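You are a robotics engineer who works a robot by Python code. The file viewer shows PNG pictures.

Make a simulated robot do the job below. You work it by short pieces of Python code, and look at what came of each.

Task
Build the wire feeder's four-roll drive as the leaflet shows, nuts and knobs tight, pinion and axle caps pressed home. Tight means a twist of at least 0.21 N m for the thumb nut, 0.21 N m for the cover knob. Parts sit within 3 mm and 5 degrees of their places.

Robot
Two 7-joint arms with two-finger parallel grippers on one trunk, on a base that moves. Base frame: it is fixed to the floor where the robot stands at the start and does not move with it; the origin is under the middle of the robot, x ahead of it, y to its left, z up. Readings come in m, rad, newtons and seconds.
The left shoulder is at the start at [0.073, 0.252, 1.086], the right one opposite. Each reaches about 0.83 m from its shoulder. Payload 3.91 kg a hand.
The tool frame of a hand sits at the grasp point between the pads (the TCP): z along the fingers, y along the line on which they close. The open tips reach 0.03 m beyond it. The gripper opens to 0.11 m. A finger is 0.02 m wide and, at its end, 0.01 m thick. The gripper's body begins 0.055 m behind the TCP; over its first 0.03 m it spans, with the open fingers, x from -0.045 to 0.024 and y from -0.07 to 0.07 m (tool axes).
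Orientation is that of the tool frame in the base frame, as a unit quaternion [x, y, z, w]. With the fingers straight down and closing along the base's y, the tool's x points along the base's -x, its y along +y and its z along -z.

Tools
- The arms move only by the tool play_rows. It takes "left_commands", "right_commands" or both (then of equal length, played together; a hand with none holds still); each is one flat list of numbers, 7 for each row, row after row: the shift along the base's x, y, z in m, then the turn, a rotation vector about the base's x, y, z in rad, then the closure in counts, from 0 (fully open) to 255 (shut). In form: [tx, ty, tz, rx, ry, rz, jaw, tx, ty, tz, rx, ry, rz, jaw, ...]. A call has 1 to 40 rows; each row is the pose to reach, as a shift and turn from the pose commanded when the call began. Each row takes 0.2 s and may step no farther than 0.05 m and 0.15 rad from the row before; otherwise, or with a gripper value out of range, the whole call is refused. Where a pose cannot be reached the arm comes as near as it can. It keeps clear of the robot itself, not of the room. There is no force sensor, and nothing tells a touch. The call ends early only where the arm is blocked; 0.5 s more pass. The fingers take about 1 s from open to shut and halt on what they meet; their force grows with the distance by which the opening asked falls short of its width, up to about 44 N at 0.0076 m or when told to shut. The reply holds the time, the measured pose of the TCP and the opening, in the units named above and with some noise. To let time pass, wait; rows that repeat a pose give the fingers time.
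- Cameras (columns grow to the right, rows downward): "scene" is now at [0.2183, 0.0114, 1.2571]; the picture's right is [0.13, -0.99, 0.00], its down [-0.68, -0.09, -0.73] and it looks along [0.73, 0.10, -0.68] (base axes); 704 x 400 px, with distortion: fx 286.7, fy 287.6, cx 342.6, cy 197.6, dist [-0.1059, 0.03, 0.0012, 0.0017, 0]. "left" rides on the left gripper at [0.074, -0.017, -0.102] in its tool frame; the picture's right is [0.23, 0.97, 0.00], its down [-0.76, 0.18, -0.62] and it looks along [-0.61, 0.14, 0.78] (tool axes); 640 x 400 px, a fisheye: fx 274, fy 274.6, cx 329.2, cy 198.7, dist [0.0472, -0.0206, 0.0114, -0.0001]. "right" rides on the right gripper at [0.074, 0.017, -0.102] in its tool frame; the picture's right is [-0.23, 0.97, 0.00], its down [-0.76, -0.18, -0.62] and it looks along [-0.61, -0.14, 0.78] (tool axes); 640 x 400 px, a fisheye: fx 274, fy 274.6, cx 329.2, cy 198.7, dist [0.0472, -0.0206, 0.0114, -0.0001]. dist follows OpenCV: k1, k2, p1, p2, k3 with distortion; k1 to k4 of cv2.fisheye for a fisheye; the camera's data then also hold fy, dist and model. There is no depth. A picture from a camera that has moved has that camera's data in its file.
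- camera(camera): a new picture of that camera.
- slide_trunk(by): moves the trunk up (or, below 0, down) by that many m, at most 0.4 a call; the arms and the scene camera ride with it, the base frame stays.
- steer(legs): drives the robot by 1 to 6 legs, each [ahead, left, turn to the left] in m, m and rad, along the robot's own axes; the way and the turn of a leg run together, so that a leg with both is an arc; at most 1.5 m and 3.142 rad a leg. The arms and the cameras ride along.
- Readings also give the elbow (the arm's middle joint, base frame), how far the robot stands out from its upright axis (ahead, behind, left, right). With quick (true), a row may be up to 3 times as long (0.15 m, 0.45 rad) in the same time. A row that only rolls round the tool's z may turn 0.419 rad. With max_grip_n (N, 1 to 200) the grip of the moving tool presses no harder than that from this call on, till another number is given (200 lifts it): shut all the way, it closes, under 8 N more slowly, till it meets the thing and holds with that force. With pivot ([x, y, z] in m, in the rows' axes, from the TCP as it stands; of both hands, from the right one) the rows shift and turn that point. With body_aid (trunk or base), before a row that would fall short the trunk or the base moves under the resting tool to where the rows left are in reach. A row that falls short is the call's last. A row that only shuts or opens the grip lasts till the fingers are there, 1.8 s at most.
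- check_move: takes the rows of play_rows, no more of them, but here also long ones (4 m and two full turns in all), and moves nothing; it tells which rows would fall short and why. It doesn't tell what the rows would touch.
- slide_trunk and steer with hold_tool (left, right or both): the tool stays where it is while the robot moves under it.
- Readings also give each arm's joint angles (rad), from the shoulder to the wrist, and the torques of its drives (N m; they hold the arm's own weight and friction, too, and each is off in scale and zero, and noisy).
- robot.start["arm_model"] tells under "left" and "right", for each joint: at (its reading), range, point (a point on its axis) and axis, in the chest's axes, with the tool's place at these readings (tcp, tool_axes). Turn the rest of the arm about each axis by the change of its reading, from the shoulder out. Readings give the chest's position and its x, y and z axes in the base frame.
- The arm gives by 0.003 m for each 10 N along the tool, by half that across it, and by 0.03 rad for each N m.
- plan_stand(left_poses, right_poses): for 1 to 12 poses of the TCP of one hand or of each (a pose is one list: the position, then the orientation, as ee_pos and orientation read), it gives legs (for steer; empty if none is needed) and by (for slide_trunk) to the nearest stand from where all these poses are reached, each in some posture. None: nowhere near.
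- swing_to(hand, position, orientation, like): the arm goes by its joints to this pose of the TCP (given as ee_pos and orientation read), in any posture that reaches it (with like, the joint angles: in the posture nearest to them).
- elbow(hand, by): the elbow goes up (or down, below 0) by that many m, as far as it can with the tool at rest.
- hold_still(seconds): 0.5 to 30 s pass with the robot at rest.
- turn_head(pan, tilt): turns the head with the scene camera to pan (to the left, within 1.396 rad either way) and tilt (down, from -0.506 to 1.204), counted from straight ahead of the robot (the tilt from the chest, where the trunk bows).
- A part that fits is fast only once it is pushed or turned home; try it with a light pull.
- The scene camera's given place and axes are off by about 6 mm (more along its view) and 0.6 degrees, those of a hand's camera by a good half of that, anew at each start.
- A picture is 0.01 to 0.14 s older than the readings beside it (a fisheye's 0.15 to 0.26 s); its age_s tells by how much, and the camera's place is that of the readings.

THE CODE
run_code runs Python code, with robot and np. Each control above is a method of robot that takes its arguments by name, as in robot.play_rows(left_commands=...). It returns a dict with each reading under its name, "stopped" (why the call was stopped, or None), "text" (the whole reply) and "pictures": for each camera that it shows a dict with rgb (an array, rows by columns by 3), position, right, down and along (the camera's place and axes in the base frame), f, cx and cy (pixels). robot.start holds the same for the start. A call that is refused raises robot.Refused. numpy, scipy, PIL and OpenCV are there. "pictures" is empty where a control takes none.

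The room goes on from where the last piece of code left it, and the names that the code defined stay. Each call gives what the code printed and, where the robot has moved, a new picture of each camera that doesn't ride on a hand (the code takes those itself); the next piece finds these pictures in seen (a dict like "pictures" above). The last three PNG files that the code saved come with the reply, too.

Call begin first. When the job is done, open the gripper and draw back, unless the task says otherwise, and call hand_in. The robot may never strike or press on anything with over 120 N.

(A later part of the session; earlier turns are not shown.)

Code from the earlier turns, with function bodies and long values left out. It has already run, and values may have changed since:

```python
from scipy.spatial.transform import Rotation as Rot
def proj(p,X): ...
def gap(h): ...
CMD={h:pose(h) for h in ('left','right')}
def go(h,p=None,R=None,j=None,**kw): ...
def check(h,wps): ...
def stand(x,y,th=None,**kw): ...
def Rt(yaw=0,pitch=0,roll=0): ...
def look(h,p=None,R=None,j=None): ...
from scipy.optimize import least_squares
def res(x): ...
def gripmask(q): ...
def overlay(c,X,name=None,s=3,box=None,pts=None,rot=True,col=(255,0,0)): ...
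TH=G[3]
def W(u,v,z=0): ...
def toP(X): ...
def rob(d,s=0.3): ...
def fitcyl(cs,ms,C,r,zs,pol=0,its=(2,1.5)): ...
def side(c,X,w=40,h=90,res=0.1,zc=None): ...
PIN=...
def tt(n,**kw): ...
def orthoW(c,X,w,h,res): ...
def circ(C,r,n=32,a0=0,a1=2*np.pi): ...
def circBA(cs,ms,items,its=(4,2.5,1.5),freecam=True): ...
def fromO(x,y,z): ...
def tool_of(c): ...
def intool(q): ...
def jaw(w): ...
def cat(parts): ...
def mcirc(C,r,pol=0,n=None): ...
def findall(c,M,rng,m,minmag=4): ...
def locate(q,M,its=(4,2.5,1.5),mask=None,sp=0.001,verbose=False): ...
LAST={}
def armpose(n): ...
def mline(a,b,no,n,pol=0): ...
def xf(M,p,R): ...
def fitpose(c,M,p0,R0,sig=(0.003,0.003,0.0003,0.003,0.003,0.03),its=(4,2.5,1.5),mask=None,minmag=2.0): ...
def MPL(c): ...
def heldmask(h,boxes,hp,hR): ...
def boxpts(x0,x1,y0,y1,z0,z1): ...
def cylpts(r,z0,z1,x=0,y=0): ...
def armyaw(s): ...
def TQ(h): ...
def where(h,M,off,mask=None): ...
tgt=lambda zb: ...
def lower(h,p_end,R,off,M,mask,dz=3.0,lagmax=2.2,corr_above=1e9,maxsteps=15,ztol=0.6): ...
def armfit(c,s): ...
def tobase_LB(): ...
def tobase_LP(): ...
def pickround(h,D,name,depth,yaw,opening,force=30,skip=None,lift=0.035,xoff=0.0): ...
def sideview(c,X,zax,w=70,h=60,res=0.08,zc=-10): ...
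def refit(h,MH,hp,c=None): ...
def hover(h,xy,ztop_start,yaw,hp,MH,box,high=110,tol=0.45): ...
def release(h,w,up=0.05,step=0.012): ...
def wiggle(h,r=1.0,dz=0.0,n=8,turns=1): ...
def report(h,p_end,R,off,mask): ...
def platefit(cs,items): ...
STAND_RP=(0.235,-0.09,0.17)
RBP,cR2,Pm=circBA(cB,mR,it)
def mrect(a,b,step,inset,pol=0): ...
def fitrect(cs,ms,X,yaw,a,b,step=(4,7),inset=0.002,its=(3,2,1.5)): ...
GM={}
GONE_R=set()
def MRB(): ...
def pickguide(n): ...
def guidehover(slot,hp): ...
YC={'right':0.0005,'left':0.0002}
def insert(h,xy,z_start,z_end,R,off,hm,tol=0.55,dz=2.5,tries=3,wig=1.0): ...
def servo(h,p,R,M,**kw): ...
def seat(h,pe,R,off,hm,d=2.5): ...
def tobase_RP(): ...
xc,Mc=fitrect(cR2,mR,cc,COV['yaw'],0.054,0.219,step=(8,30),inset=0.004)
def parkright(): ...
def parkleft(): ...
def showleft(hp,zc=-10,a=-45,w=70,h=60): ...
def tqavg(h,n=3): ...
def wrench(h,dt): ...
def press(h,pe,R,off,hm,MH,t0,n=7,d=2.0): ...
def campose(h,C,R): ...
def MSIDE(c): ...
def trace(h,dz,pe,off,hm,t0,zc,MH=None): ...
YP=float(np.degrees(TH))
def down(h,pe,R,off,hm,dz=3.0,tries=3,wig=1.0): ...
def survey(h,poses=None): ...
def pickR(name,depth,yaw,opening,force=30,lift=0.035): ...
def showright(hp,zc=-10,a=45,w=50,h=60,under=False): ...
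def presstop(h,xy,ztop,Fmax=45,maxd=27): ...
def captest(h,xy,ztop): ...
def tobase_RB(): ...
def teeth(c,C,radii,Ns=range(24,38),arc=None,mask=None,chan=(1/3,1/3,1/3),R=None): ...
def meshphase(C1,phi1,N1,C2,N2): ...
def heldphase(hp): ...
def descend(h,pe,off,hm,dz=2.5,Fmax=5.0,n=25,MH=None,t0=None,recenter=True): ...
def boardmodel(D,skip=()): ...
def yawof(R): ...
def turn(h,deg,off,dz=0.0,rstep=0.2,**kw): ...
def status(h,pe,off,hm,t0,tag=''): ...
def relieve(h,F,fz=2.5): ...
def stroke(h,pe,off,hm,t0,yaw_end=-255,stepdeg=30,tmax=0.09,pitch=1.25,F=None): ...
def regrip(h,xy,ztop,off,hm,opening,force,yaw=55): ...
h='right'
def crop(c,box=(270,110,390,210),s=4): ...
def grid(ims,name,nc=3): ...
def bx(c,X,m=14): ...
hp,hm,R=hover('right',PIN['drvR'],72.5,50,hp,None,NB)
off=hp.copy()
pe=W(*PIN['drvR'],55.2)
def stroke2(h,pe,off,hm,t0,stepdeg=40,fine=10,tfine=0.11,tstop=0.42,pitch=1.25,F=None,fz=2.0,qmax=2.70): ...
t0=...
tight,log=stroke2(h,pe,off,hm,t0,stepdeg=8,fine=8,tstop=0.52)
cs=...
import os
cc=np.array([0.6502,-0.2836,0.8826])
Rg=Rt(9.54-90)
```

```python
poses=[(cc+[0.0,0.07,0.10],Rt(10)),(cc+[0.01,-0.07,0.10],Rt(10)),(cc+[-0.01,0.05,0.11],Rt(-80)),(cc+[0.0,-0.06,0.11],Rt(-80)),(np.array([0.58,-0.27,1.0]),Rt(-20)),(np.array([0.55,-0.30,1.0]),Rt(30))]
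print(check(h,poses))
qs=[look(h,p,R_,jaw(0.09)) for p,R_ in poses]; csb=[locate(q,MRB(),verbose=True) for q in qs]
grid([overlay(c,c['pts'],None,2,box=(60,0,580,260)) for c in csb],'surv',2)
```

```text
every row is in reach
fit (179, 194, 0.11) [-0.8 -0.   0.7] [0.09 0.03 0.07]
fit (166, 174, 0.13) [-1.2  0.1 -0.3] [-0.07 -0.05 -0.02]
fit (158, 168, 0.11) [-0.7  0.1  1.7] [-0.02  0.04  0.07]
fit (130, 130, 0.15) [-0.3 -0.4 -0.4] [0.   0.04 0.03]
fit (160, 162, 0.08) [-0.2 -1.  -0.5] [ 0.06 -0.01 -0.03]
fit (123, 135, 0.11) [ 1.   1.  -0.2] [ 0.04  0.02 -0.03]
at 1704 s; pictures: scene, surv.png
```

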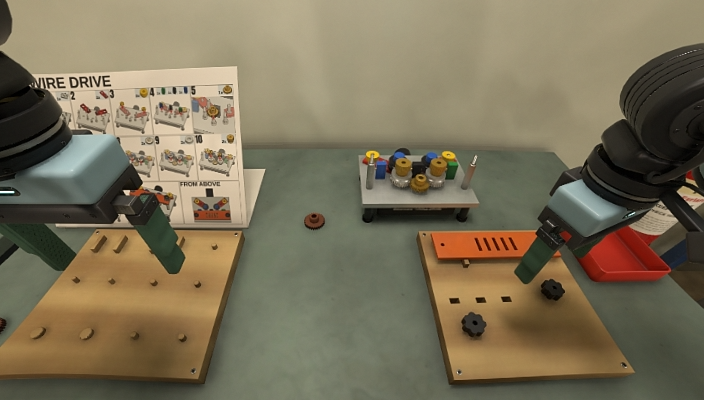

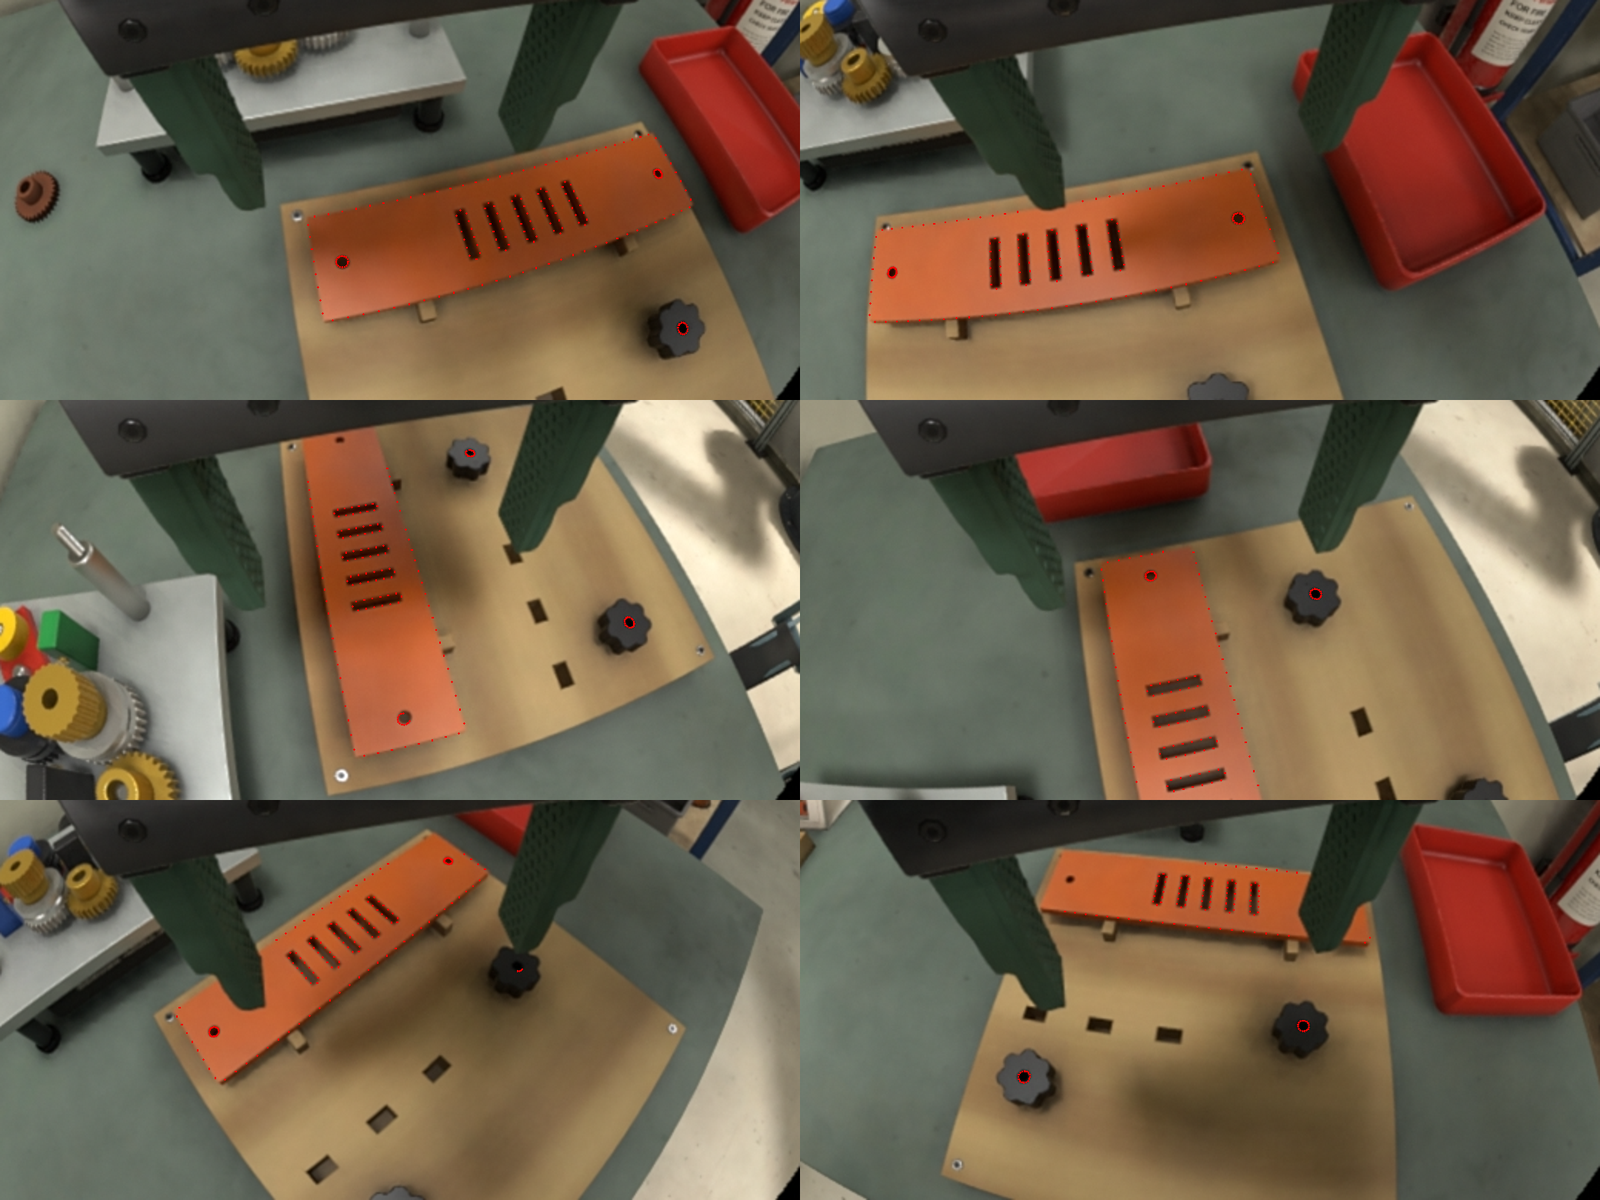

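```python
def backp(c,uv,z):
    s=least_squares(lambda x:(proj(c,np.array([[x[0],x[1],z]]))[0]-uv),[0.6,-0.28]); return np.r_[s.x,z]
sc=1600/2080
def disp2px(k,x,y):
    x=x/sc-(k%2)*1040; y=y/sc-(k//2)*520; return np.array([580-x/2-0.5,260-y/2-0.5])
for k,pts in [(2,[(329,795),(714,656),(513,552),(537,611),(563,675)]),(3,[(1074,562),(1411,496)]),(5,[(941,1174),(1035,1015),(1099,1025),(1169,1035)]),(4,[(685,1028),(154,1017),(427,830)])]:
    for p_ in pts: print(k,p_,backp(csb[k],disp2px(k,*p_),0.864).round(4))
```

```text
2 (329, 795) [ 0.6737 -0.1525  0.864 ]
2 (714, 656) [ 0.4277 -0.1952  0.864 ]
2 (513, 552) [ 0.5547 -0.2891  0.864 ]
2 (537, 611) [ 0.5484 -0.2466  0.864 ]
2 (563, 675) [ 0.5414 -0.2051  0.864 ]
3 (1074, 562) [ 0.7159 -0.3992  0.864 ]
3 (1411, 496) [ 0.4702 -0.4392  0.864 ]
5 (941, 1174) [ 0.4292 -0.1929  0.864 ]
5 (1035, 1015) [ 0.5414 -0.2046  0.864 ]
5 (1099, 1025) [ 0.549  -0.2454  0.864 ]
5 (1169, 1035) [ 0.556  -0.2872  0.864 ]
4 (685, 1028) [ 0.4705 -0.4389  0.864 ]
4 (154, 1017) [ 0.6734 -0.1519  0.864 ]
4 (427, 830) [ 0.7154 -0.3981  0.864 ]
at 1704 s; pictures: none, as the robot has not moved
```

```python
ms=[gripmask(c) for c in csb]
xb,MB=fitrect(csb,ms,[0.572,-0.296,0.864],np.radians(9.6),0.249,0.249,step=(8,8),inset=0.006)
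pk=[]
for X_ in [(0.5553,-0.2880),(0.5487,-0.2460),(0.5414,-0.2049)]:
    x_,M_=fitrect(csb,ms,[*X_,0.864],np.radians(9.6),0.008,0.014,step=(2,3),inset=0.001); pk.append(M_)
xc2,MC=fitrect(csb,ms,xc[:3],xc[3],xc[4],xc[5],step=(5,8),inset=0.003)
out,c2,P=circBA(csb,ms,{n:RBP[n] for n in ['covL','covR','knobA','knobB']},its=(2,1.5),freecam=False)
Rc=Rot.from_euler('z',xc2[3])
for n in ['covL','covR']: print(n,(Rc.inv().apply(np.array(out[n][:3])-xc2[:3])*1000).round(2))
for i in range(5): print(i,(Rc.inv().apply(GM['cs%d'%i][0].mean(0)-xc2[:3])*1000).round(2))
Xa=cat([MB,*pk,MC])[0]
grid([overlay(c,Xa,None,2,box=(60,0,580,260)) for c in csb],'surv',2)
```

```text
[ 0.5721 -0.2957  0.8647] 9.52 [248.8 248.8] 93 0.134776306932429
[ 0.5556 -0.2874  0.8648] 9.05 [ 8.9 14.9] 32 0.055938711411741816
[ 0.5486 -0.2462  0.8649] 9.27 [ 8.9 14.9] 35 0.0769565008988216
[ 0.5417 -0.2049  0.865 ] 9.27 [ 9.1 15. ] 22 0.07173388893806588
[ 0.6501 -0.2836  0.8829] 9.5 [ 54.  219.4] 108 0.11633308508206046
covL [ 0.6344 -0.1893  0.8826] d [6.3]
covR [ 0.666  -0.378   0.8826] d [6.1]
knobA [ 0.5744 -0.3596  0.8841] d [6.3]
knobB [ 0.5012 -0.224   0.8841] d [6.4]
covL [ 0.07 95.65 -0.25]
covR [  0.09 -95.73  -0.21]
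0 [ -0.03 -32.03  -0.13]
1 [  0.03 -16.05  -0.18]
2 [-0.02 -0.13 -0.13]
3 [ 0.04 15.76 -0.17]
4 [-0.06 31.65 -0.16]
at 1704 s; pictures: surv.png
```

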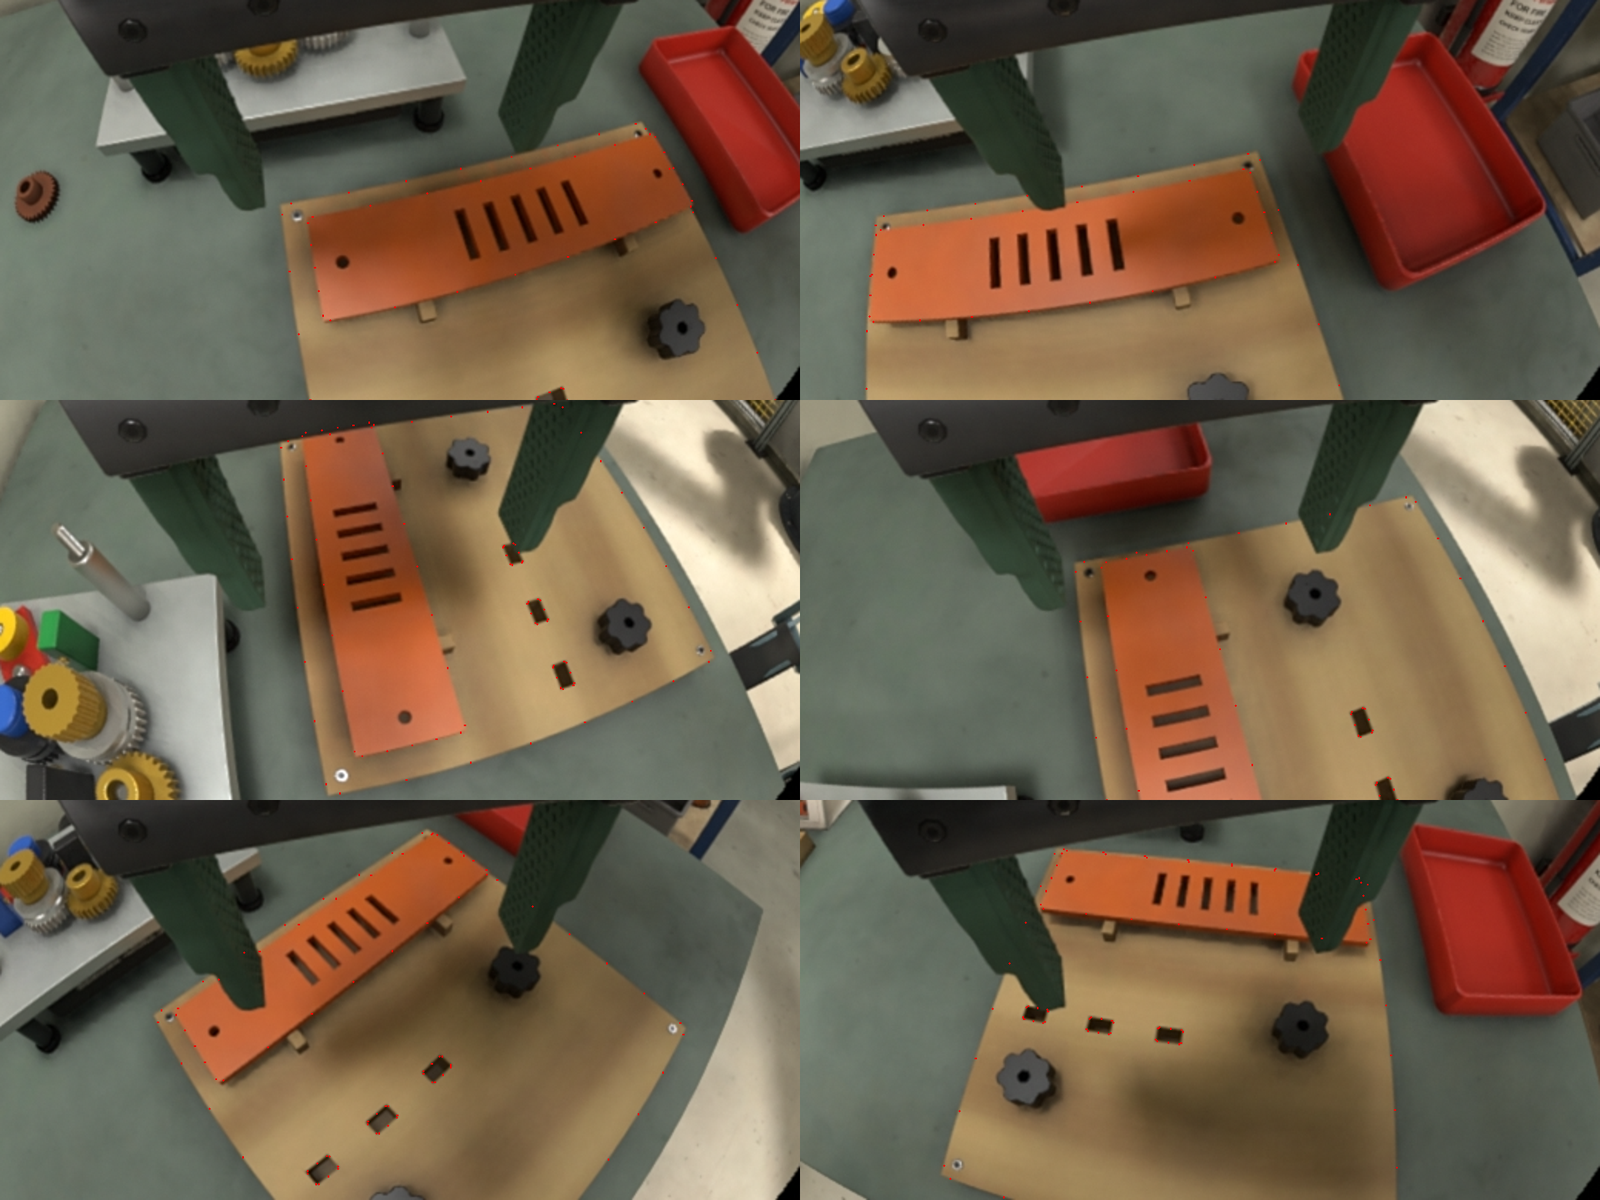

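```python
for n in out: RBP[n]=list(out[n])
GM['board']=xf(mrect(xb[4],xb[5],(14,14),0.006),xb[:3],Rot.from_euler('z',xb[3]))
for i,M_ in enumerate(pk): GM['pk%d'%i]=M_
Mloc=lambda M: xf(M,-Rc.inv().apply(xc2[:3]),Rc.inv())
slots=[Mloc(GM['cs%d'%i]) for i in range(5)]
slots=[(s[0]+[0,0.00005,0.00015],*s[1:]) for s in slots]
MCL=cat([mrect(0.054,0.2194,(8,40),0.003),*slots,mcirc([0,0.0957,0],0.0031,1),mcirc([0,-0.0957,0],0.0031,1)])
print(MCL[0].min(0),MCL[0].max(0),len(MCL[0]))
top=xc2[:3].copy(); Rg=Rt(np.degrees(xc2[3])-90); hRc=Rg.inv()*Rc
gp=top+[0,0,0.020]-Rg.apply([0,YC[h],0])
go(h,gp+[0,0,0.07],Rg,jaw(0.072))
servo(h,gp+[0,0,0.025],Rg,MRB(),tol=0.7,n=2)
c=servo(h,gp,Rg,MRB(),step=0.012,tol=0.6,n=3)
overlay(c,c['pts'],'now',3)
```

```text
[-0.027  -0.1097 -0.    ] [0.027  0.1097 0.    ] 198
 servo [ 2.35  0.67 -0.58] [-0.02  0.01  0.21] (170, 170, 0.12)
 servo [-0.07 -0.12 -0.39] [0.03 0.04 0.16] (168, 169, 0.13)
 servo [ 0.02 -0.35  0.13] [0.04 0.01 0.18] (154, 157, 0.14)
at 1712 s; pictures: scene, now.png
```

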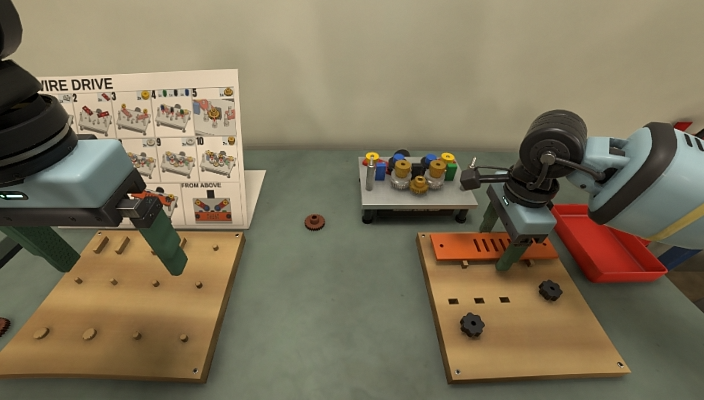

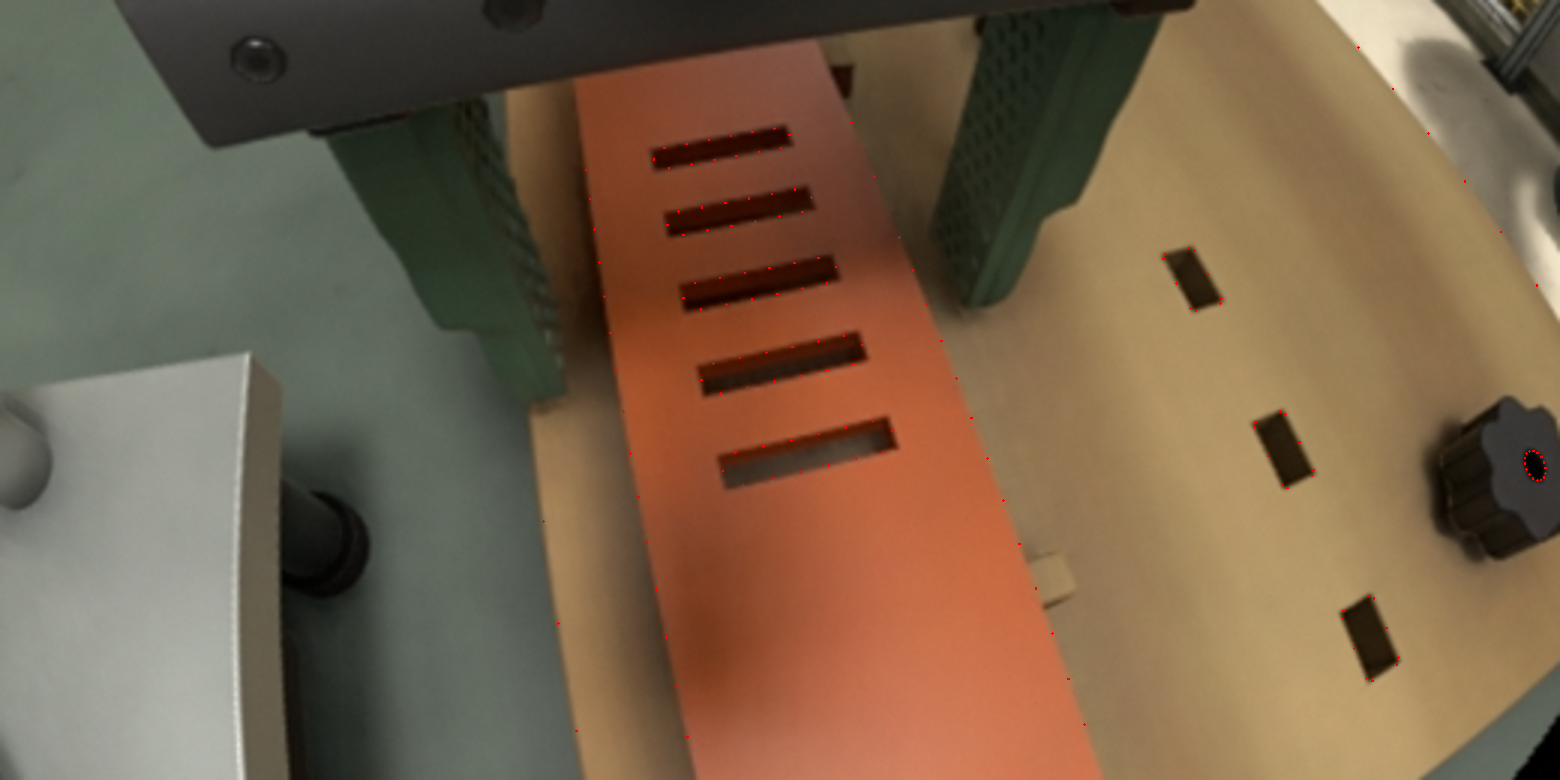

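```python
q0=look(h); c0=locate(q0,MRB()); tp,tR=tool_of(c0); print('before',tR.inv().apply(top-tp)*1000)
pa,Ra=fitpose(intool(q0),MCL,tR.inv().apply(top-tp),hRc,sig=(0.002,0.002,0.002,0.01,0.01,0.02),mask=gripmask(q0))
go(h,j=255,max_grip_n=40); print('gap',gap(h))
q1=look(h); hp,hR=fitpose(intool(q1),MCL,pa,hRc,sig=(0.002,0.002,0.002,0.01,0.01,0.02),mask=gripmask(q1))
GONE_R|={'cover','cs0','cs1','cs2','cs3','cs4','covL','covR'}
t0=tqavg(h,2)
go(h,CMD[h][0]+[0,0,0.008],step=0.003); print(wrench(h,tqavg(h,2)-t0).round(2))
go(h,CMD[h][0]+[0,0,0.03],step=0.008); q2=look(h); print('gap',gap(h))
hp,hR=fitpose(intool(q2),MCL,hp,hRc,sig=(0.002,0.002,0.002,0.01,0.01,0.02),mask=gripmask(q2))
overlay(intool(q2),xf(MCL,hp,hR)[0],'now',3)
```

```text
before [-0.4332  0.465  20.0187]
  pose fit [-0.4   0.54 20.04] [-0.04  0.01 -0.2 ] 112 113 0.14
gap 0.0537
  pose fit [-0.39  0.37 20.1 ] [-0.13  0.01 -0.24] 94 95 0.19
[ 0.07  0.23 -1.73 -0.04  0.02  0.01]
gap 0.0537
  pose fit [-0.33  0.4  19.97] [-0.24 -0.28 -0.33] 89 97 0.26
at 1719 s; pictures: scene, now.png
```

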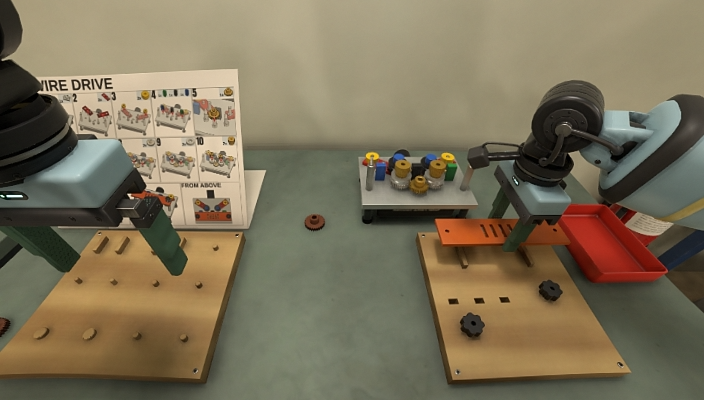

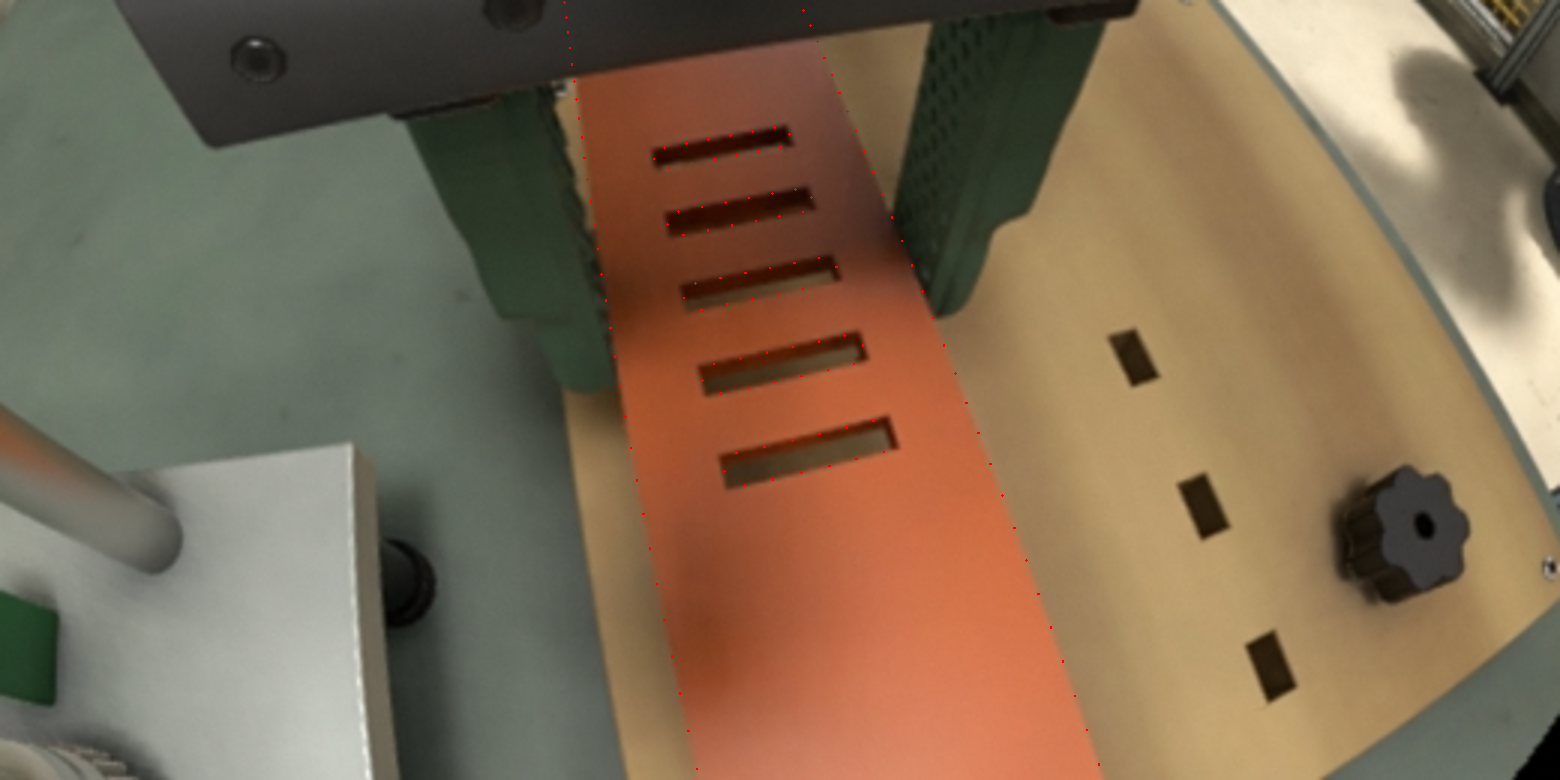

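```python
go(h,[*CMD[h][0][:2],1.04],step=0.02); go(h,[0.56,-0.26,1.07],step=0.025); stand(*STAND_RP); LAST['rightbias']=0
Rtar=Rot.from_euler('z',TH if abs(TH)<1 else np.radians(TH)); print(TH,YP)
ctr=((PIN['postL'][0]+PIN['postR'][0])/2,(PIN['postL'][1]+PIN['postR'][1])/2); print(PIN['postL'],PIN['postR'],ctr)
Rh=Rtar*hR.inv()
print(check(h,[(W(*ctr,130)-Rh.apply(hp),Rh),(W(*ctr,60)-Rh.apply(hp),Rh)]))
go(h,W(*ctr,130)-Rh.apply(hp),Rh,step=0.025)
q=look(h); LAST[h]=q
hmc=heldmask(h,[boxpts(-27,27,-110,110,-6,0), np.array([[x,y,z] for x in (-27,27) for y in np.linspace(-110,110,23) for z in (-6,0)])/1000],hp,hR)
c=locate(q,MPL,mask=hmc,verbose=True)
hp,hR=fitpose(intool(q),MCL,hp,hRc,sig=(0.002,0.002,0.002,0.01,0.01,0.02),mask=gripmask(q))
overlay(c,c['pts'],'now',3,pts=proj(intool(q),xf(MCL,hp,hR)[0]))
```

```text
base [ 0.2394 -0.0904  0.164 ]
0.17001825092650072 9.74132821828469
(-32.4, 95.7) (-32.4, -95.7) (-32.4, 0.0)
every row is in reach
fit (35, 35, 0.14) [-0.4 -0.4  0.1] [-0.01 -0.01 -0.01]
  pose fit [-0.19  0.48 19.72] [-0.62 -0.11 -0.37] 75 93 0.28
at 1725 s; pictures: scene, now.png
```

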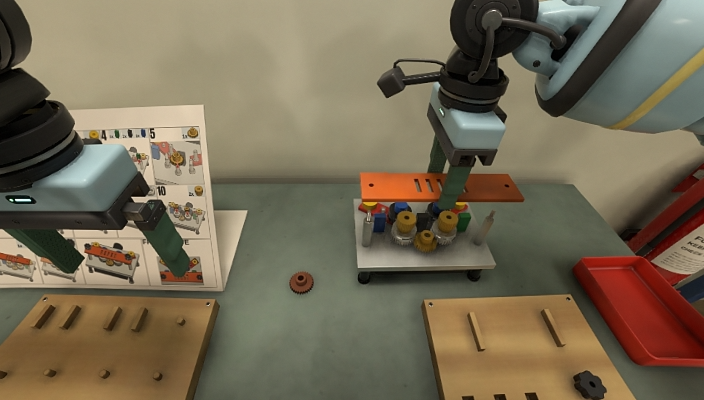

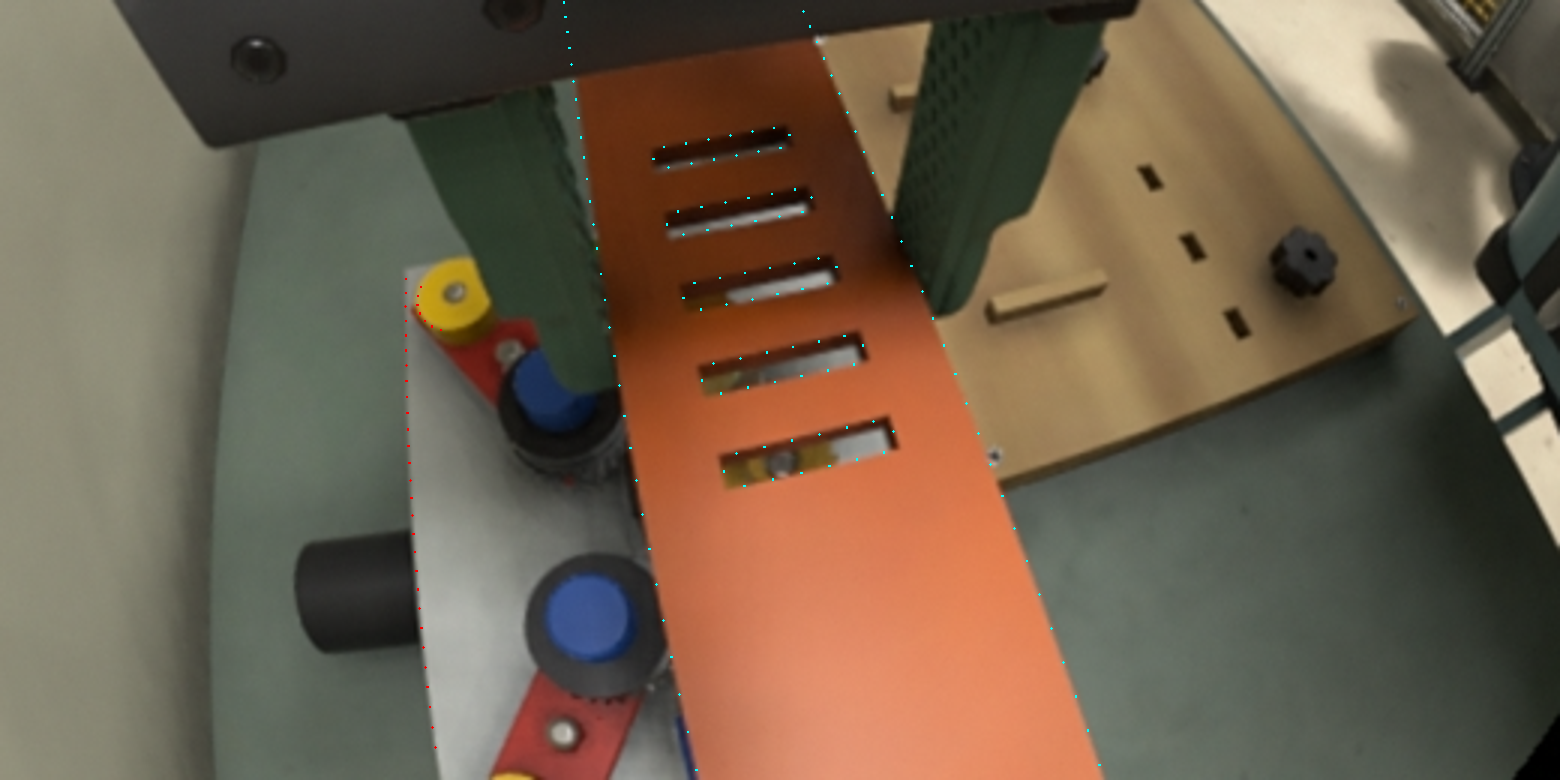

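```python
print({k:v for k,v in PIN.items()})
capn=[k for k in PIN if 'ax' in k.lower() or 'idl' in k.lower() or 'prs' in k.lower()]; print(capn)
for q_ in (q1,q2,q):
    fitpose(intool(q_),MCL,np.array([-0.39,0.37,20.1])/1000,Rot.from_rotvec(np.radians([-0.1,0,-0.24]))*hRc,sig=(0.002,0.002,0.0001,0.0005,0.01,0.02),mask=gripmask(q_))
```

```text
{'postL': (-32.4, 95.7), 'postR': (-32.4, -95.7), 'drvL': (-22.4, 33.9), 'drvR': (-22.4, -33.85), 'pin': (-39.4, 0.05), 'pivL': (35.8, 60.15), 'pivR': (35.8, -60.15), 'rearL': (51.8, 83.05), 'rearR': (51.8, -83.05), 'slotL': (-2.6, 71.85), 'slotM': (-2.6, 0.05), 'slotR': (-2.6, -71.8), 'axL': (18.0, 33.7), 'axR': (17.0, -33.45)}
['axL', 'axR']
  pose fit [-0.39  0.37 20.1 ] [-0.  0.  0.] 94 95 0.2
  pose fit [-0.38  0.39 20.06] [-0.   -0.29 -0.09] 88 98 0.26
  pose fit [-0.35  0.48 20.01] [-0.   -0.13 -0.11] 74 96 0.28
at 1725 s; pictures: none, as the robot has not moved
```

```python
outc,P=platefit(cs,{'capL':[*PIN['axL'],42,[11.0],[0]],'capR':[*PIN['axR'],42,[11.0],[0]]})
print(outc)
grid([overlay(c,np.vstack([mcirc(np.array(v[:3]),v[3][0],0,32)[0] for v in outc.values()]),None,3,box=(180,40,480,220)) for c in cs[:4]],'surv',2)
```

```text
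capL [ 0.8021 -0.1038  0.941 ] d [21.5]
capR [ 0.8135 -0.1702  0.9414] d [21.9]
    capL [18.83 33.6  41.32]
    capR [ 18.81 -33.69  41.7 ]
{'capL': [np.float64(0.8021141730762817), np.float64(-0.10384163972156543), np.float64(0.9409838704972989), [np.float64(0.010729912420113162)], [0]], 'capR': [np.float64(0.8134806694685529), np.float64(-0.17017088924682275), np.float64(0.9413667665016398), [np.float64(0.01093966803099748)], [0]]}
at 1725 s; pictures: surv.png
```

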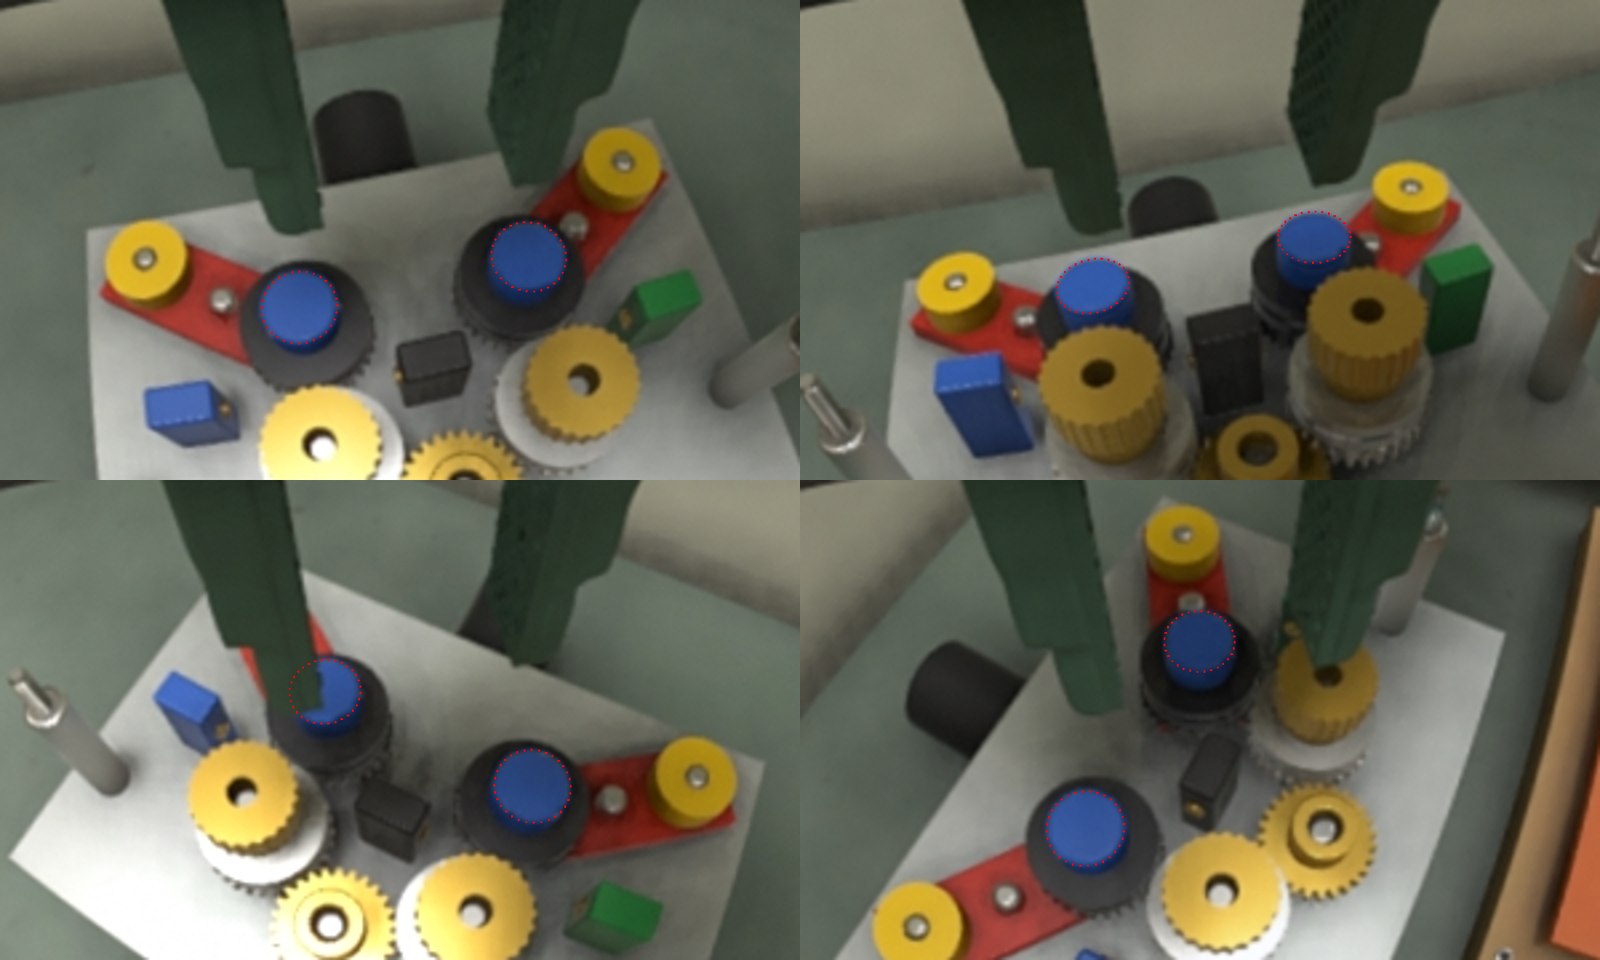

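```python
MCAP=cat([mcirc(np.array(v[:3]),v[3][0],0,32) for v in outc.values()])
def MPL2(c): return cat([MPL(c) if callable(MPL) else MPL,MCAP])
hp=np.array([-0.37,0.41,20.05])/1000; hR=Rot.from_rotvec(np.radians([-0.1,-0.15,-0.31]))*hRc
Rh=Rtar*hR.inv()
def covstate(n=1,t0=None,tag=''):
    E=[]
    for i in range(n):
        q=look(h); c=locate(q,MPL2,mask=hmc); tp,tR=tool_of(c); LAST[h]=c
        C=tp+tR.apply(hp); R_=tR*hR
        E.append(np.r_[toP(C),np.degrees((Rtar.inv()*R_).as_rotvec()),toP(C+R_.apply([0,0.0957,0])),toP(C+R_.apply([0,-0.0957,0]))])
    e=np.mean(E,0); s=''
    F=None
    if t0 is not None: F=wrench(h,(TQ(h)+tqavg(h,1))/2-t0); s='F '+str(F.round(2))
    print(tag,'ctr',(e[:3]-[*ctr,0]).round(2),'rot',e[3:6].round(2),'L',(e[6:9]-[*PIN['postL'],0]).round(2),'R',(e[9:]-[*PIN['postR'],0]).round(2),c['fit'],s); return e,F
def covfix(e,z,g=0.9,rot=True):
    d=Rtar.apply((np.array([*ctr,z])-e[:3])/1000)*g; dr=Rot.from_rotvec(Rtar.apply(-np.radians(e[3:6]))*g*(1 if rot else 0))
    p0,R0_=CMD[h]; Rn=dr*R0_; go(h,p0+d-(Rn.apply(hp)-R0_.apply(hp)),Rn,step=0.012)
e,_=covstate(); covfix(e,97); e,_=covstate(); covfix(e,88)
for k in range(5):
    e,_=covstate(2)
    if max(np.linalg.norm(e[6:8]-PIN['postL']),np.linalg.norm(e[9:11]-PIN['postR']))<0.45: break
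    covfix(e,88,0.8)
c=LAST[h]; print(c['sd']); overlay(c,c['pts'],'now',3,pts=proj(intool(c),xf(MCL,hp,hR)[0]))
```

```text
ctr [ -1.     1.37 131.59] rot [-0.31 -0.12 -0.27] L [ -0.54   1.37 131.07] R [ -1.46   1.38 132.12] (58, 74, 0.21) 
 ctr [-0.97  0.96 99.49] rot [ 0.25 -0.05  0.22] L [-1.34  0.96 99.9 ] R [-0.6   0.96 99.07] (58, 67, 0.18) 
 ctr [ 0.78 -0.29 90.87] rot [ 0.27 -0.04  0.21] L [ 0.43 -0.29 91.32] R [ 1.13 -0.29 90.41] (60, 67, 0.18) 
 ctr [-0.08 -0.59 88.8 ] rot [-0.02  0.19 -0.1 ] L [ 0.08 -0.59 88.77] R [-0.24 -0.59 88.84] (58, 68, 0.19) 
 ctr [-0.87  0.51 87.82] rot [-0.04  0.26 -0.07] L [-0.74  0.51 87.75] R [-0.99  0.51 87.9 ] (61, 69, 0.23) 
 ctr [ 0.21 -0.9  87.7 ] rot [-0.03 -0.35 -0.1 ] L [ 0.38 -0.9  87.64] R [ 0.03 -0.9  87.75] (58, 67, 0.2) 
 ctr [-0.81  0.53 87.75] rot [-0.04  0.24 -0.08] L [-0.67  0.53 87.69] R [-0.95  0.53 87.82] (61, 68, 0.2) 
[0.1785 0.1993 0.3629]
at 1735 s; pictures: scene, now.png
```

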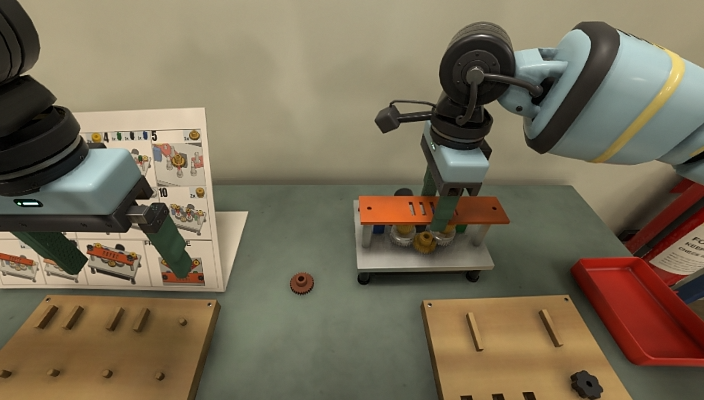

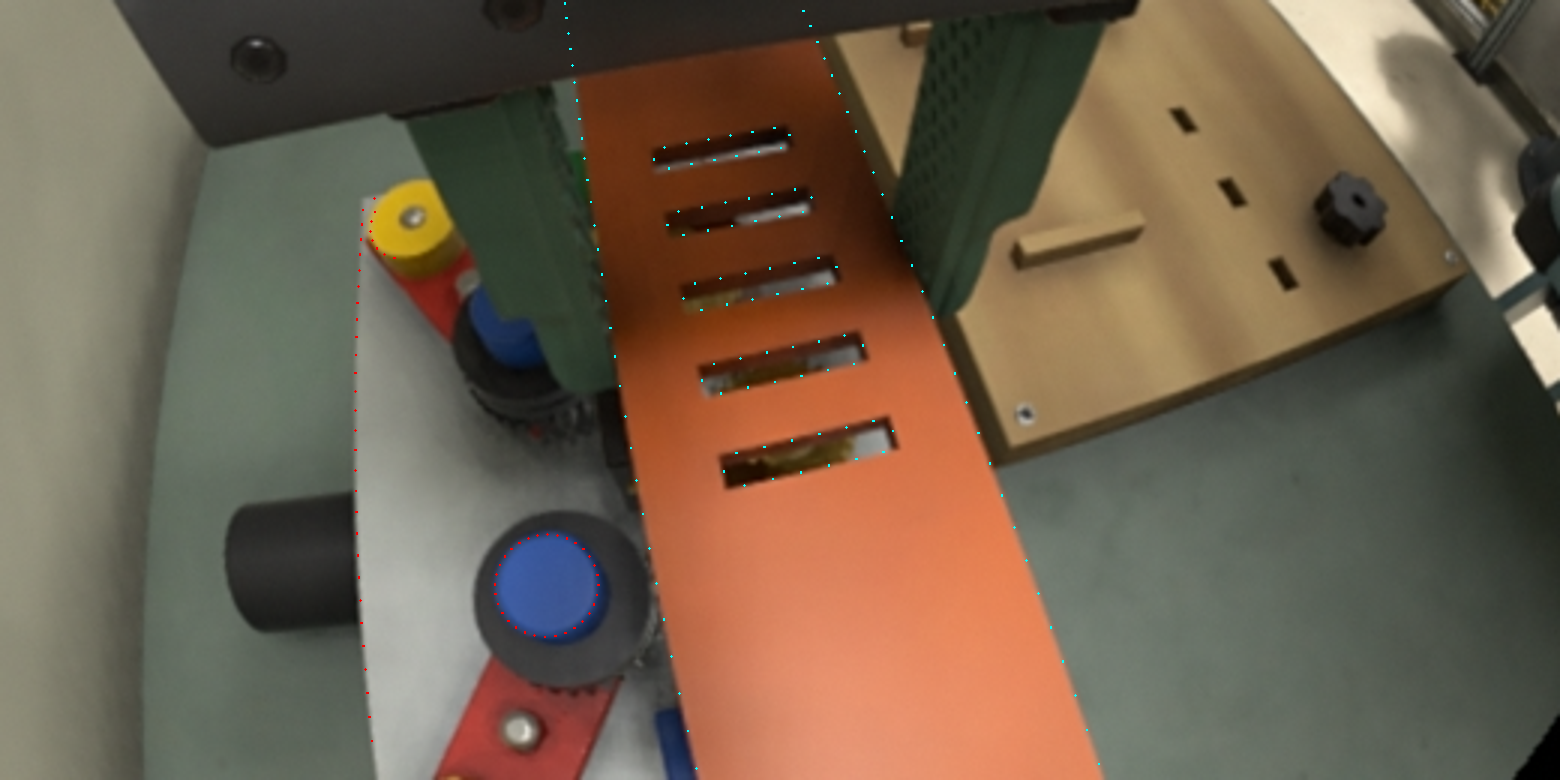

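```python
for k in range(6):
    e,_=covstate(2)
    if max(np.linalg.norm(e[6:8]-PIN['postL']),np.linalg.norm(e[9:11]-PIN['postR']))<0.5: break
    covfix(e,87,0.4,rot=False)
t0=tqavg(h,3)
for k in range(8):
    dxy=-np.clip((e[:2]-ctr)*0.35,-0.4,0.4) if np.linalg.norm(e[:2]-ctr)>0.45 else np.zeros(2)
    go(h,CMD[h][0]+Rtar.apply([*dxy,-1.3])/1000,step=0.003); e,F=covstate(1,t0,str(k))
    if F[2]>2.5 or e[2]<80.5: break
c=LAST[h]; fitpose(intool(c),MCL,hp,hR,sig=(0.002,0.002,0.0001,0.0005,0.01,0.02),mask=gripmask(c))
overlay(c,c['pts'],'now',3,pts=proj(intool(c),xf(MCL,hp,hR)[0]));
```

```text
ctr [ 0.4   0.3  87.66] rot [-0.04  0.16 -0.12] L [ 0.6  0.3 87.6] R [ 0.21  0.3  87.73] (56, 67, 0.22) 
 ctr [ 1.48  0.92 87.25] rot [-0.07  0.21 -0.15] L [ 1.73  0.92 87.12] R [ 1.24  0.92 87.37] (55, 66, 0.17) 
 ctr [ 0.56 -0.29 87.  ] rot [-0.01  0.24 -0.09] L [ 0.7  -0.29 86.99] R [ 0.41 -0.29 87.01] (58, 67, 0.18) 
 ctr [ 0.48 -0.14 87.27] rot [ 0.    0.25 -0.07] L [ 0.59 -0.14 87.28] R [ 0.36 -0.14 87.27] (59, 67, 0.19) 
 ctr [-0.45 -0.25 87.04] rot [-0.04  0.19 -0.07] L [-0.34 -0.25 86.97] R [-0.56 -0.25 87.1 ] (56, 68, 0.21) 
 ctr [-0.28 -0.38 86.94] rot [-0.05  0.18 -0.07] L [-0.17 -0.38 86.86] R [-0.39 -0.38 87.02] (60, 68, 0.19) 
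0 ctr [ 0.41  0.31 85.54] rot [-0.06  0.17 -0.13] L [ 0.63  0.31 85.44] R [ 0.2   0.32 85.64] (60, 67, 0.18) F [ 0.15  0.24  0.15 -0.04  0.03 -0.01]
1 ctr [-0.05 -0.24 84.89] rot [ 0.07 -0.2   0.05] L [-0.13 -0.24 85.01] R [ 0.04 -0.24 84.77] (60, 67, 0.2) F [-1.31 -0.11 -0.56  0.18 -0.09  0.02]
2 ctr [-0.15 -0.17 84.57] rot [ 0.07 -0.26  0.07] L [-0.27 -0.17 84.7 ] R [-0.02 -0.17 84.45] (61, 67, 0.18) F [-0.43 -0.03  0.46 -0.01  0.01  0.02]
3 ctr [-0.13 -0.2  82.62] rot [ 0.09 -0.16  0.08] L [-0.28 -0.2  82.78] R [ 0.01 -0.2  82.47] (62, 67, 0.22) F [-0.45 -0.39 -0.18  0.1  -0.01  0.03]
4 ctr [ 0.17 -0.27 81.04] rot [ 0.19 -0.18  0.19] L [-0.15 -0.27 81.36] R [ 0.49 -0.27 80.72] (60, 67, 0.17) F [-2.34  1.7   1.24 -0.01  0.06  0.07]
5 ctr [ 0.07 -0.38 79.35] rot [ 0.17 -0.23  0.14] L [-0.16 -0.38 79.64] R [ 0.3  -0.38 79.07] (56, 67, 0.21) F [-0.91 -0.28 -0.04  0.09 -0.    0.06]
  pose fit [-0.33  0.41 19.96] [0.   0.05 0.03] 79 96 0.22
at 1755 s; pictures: scene, now.png
```

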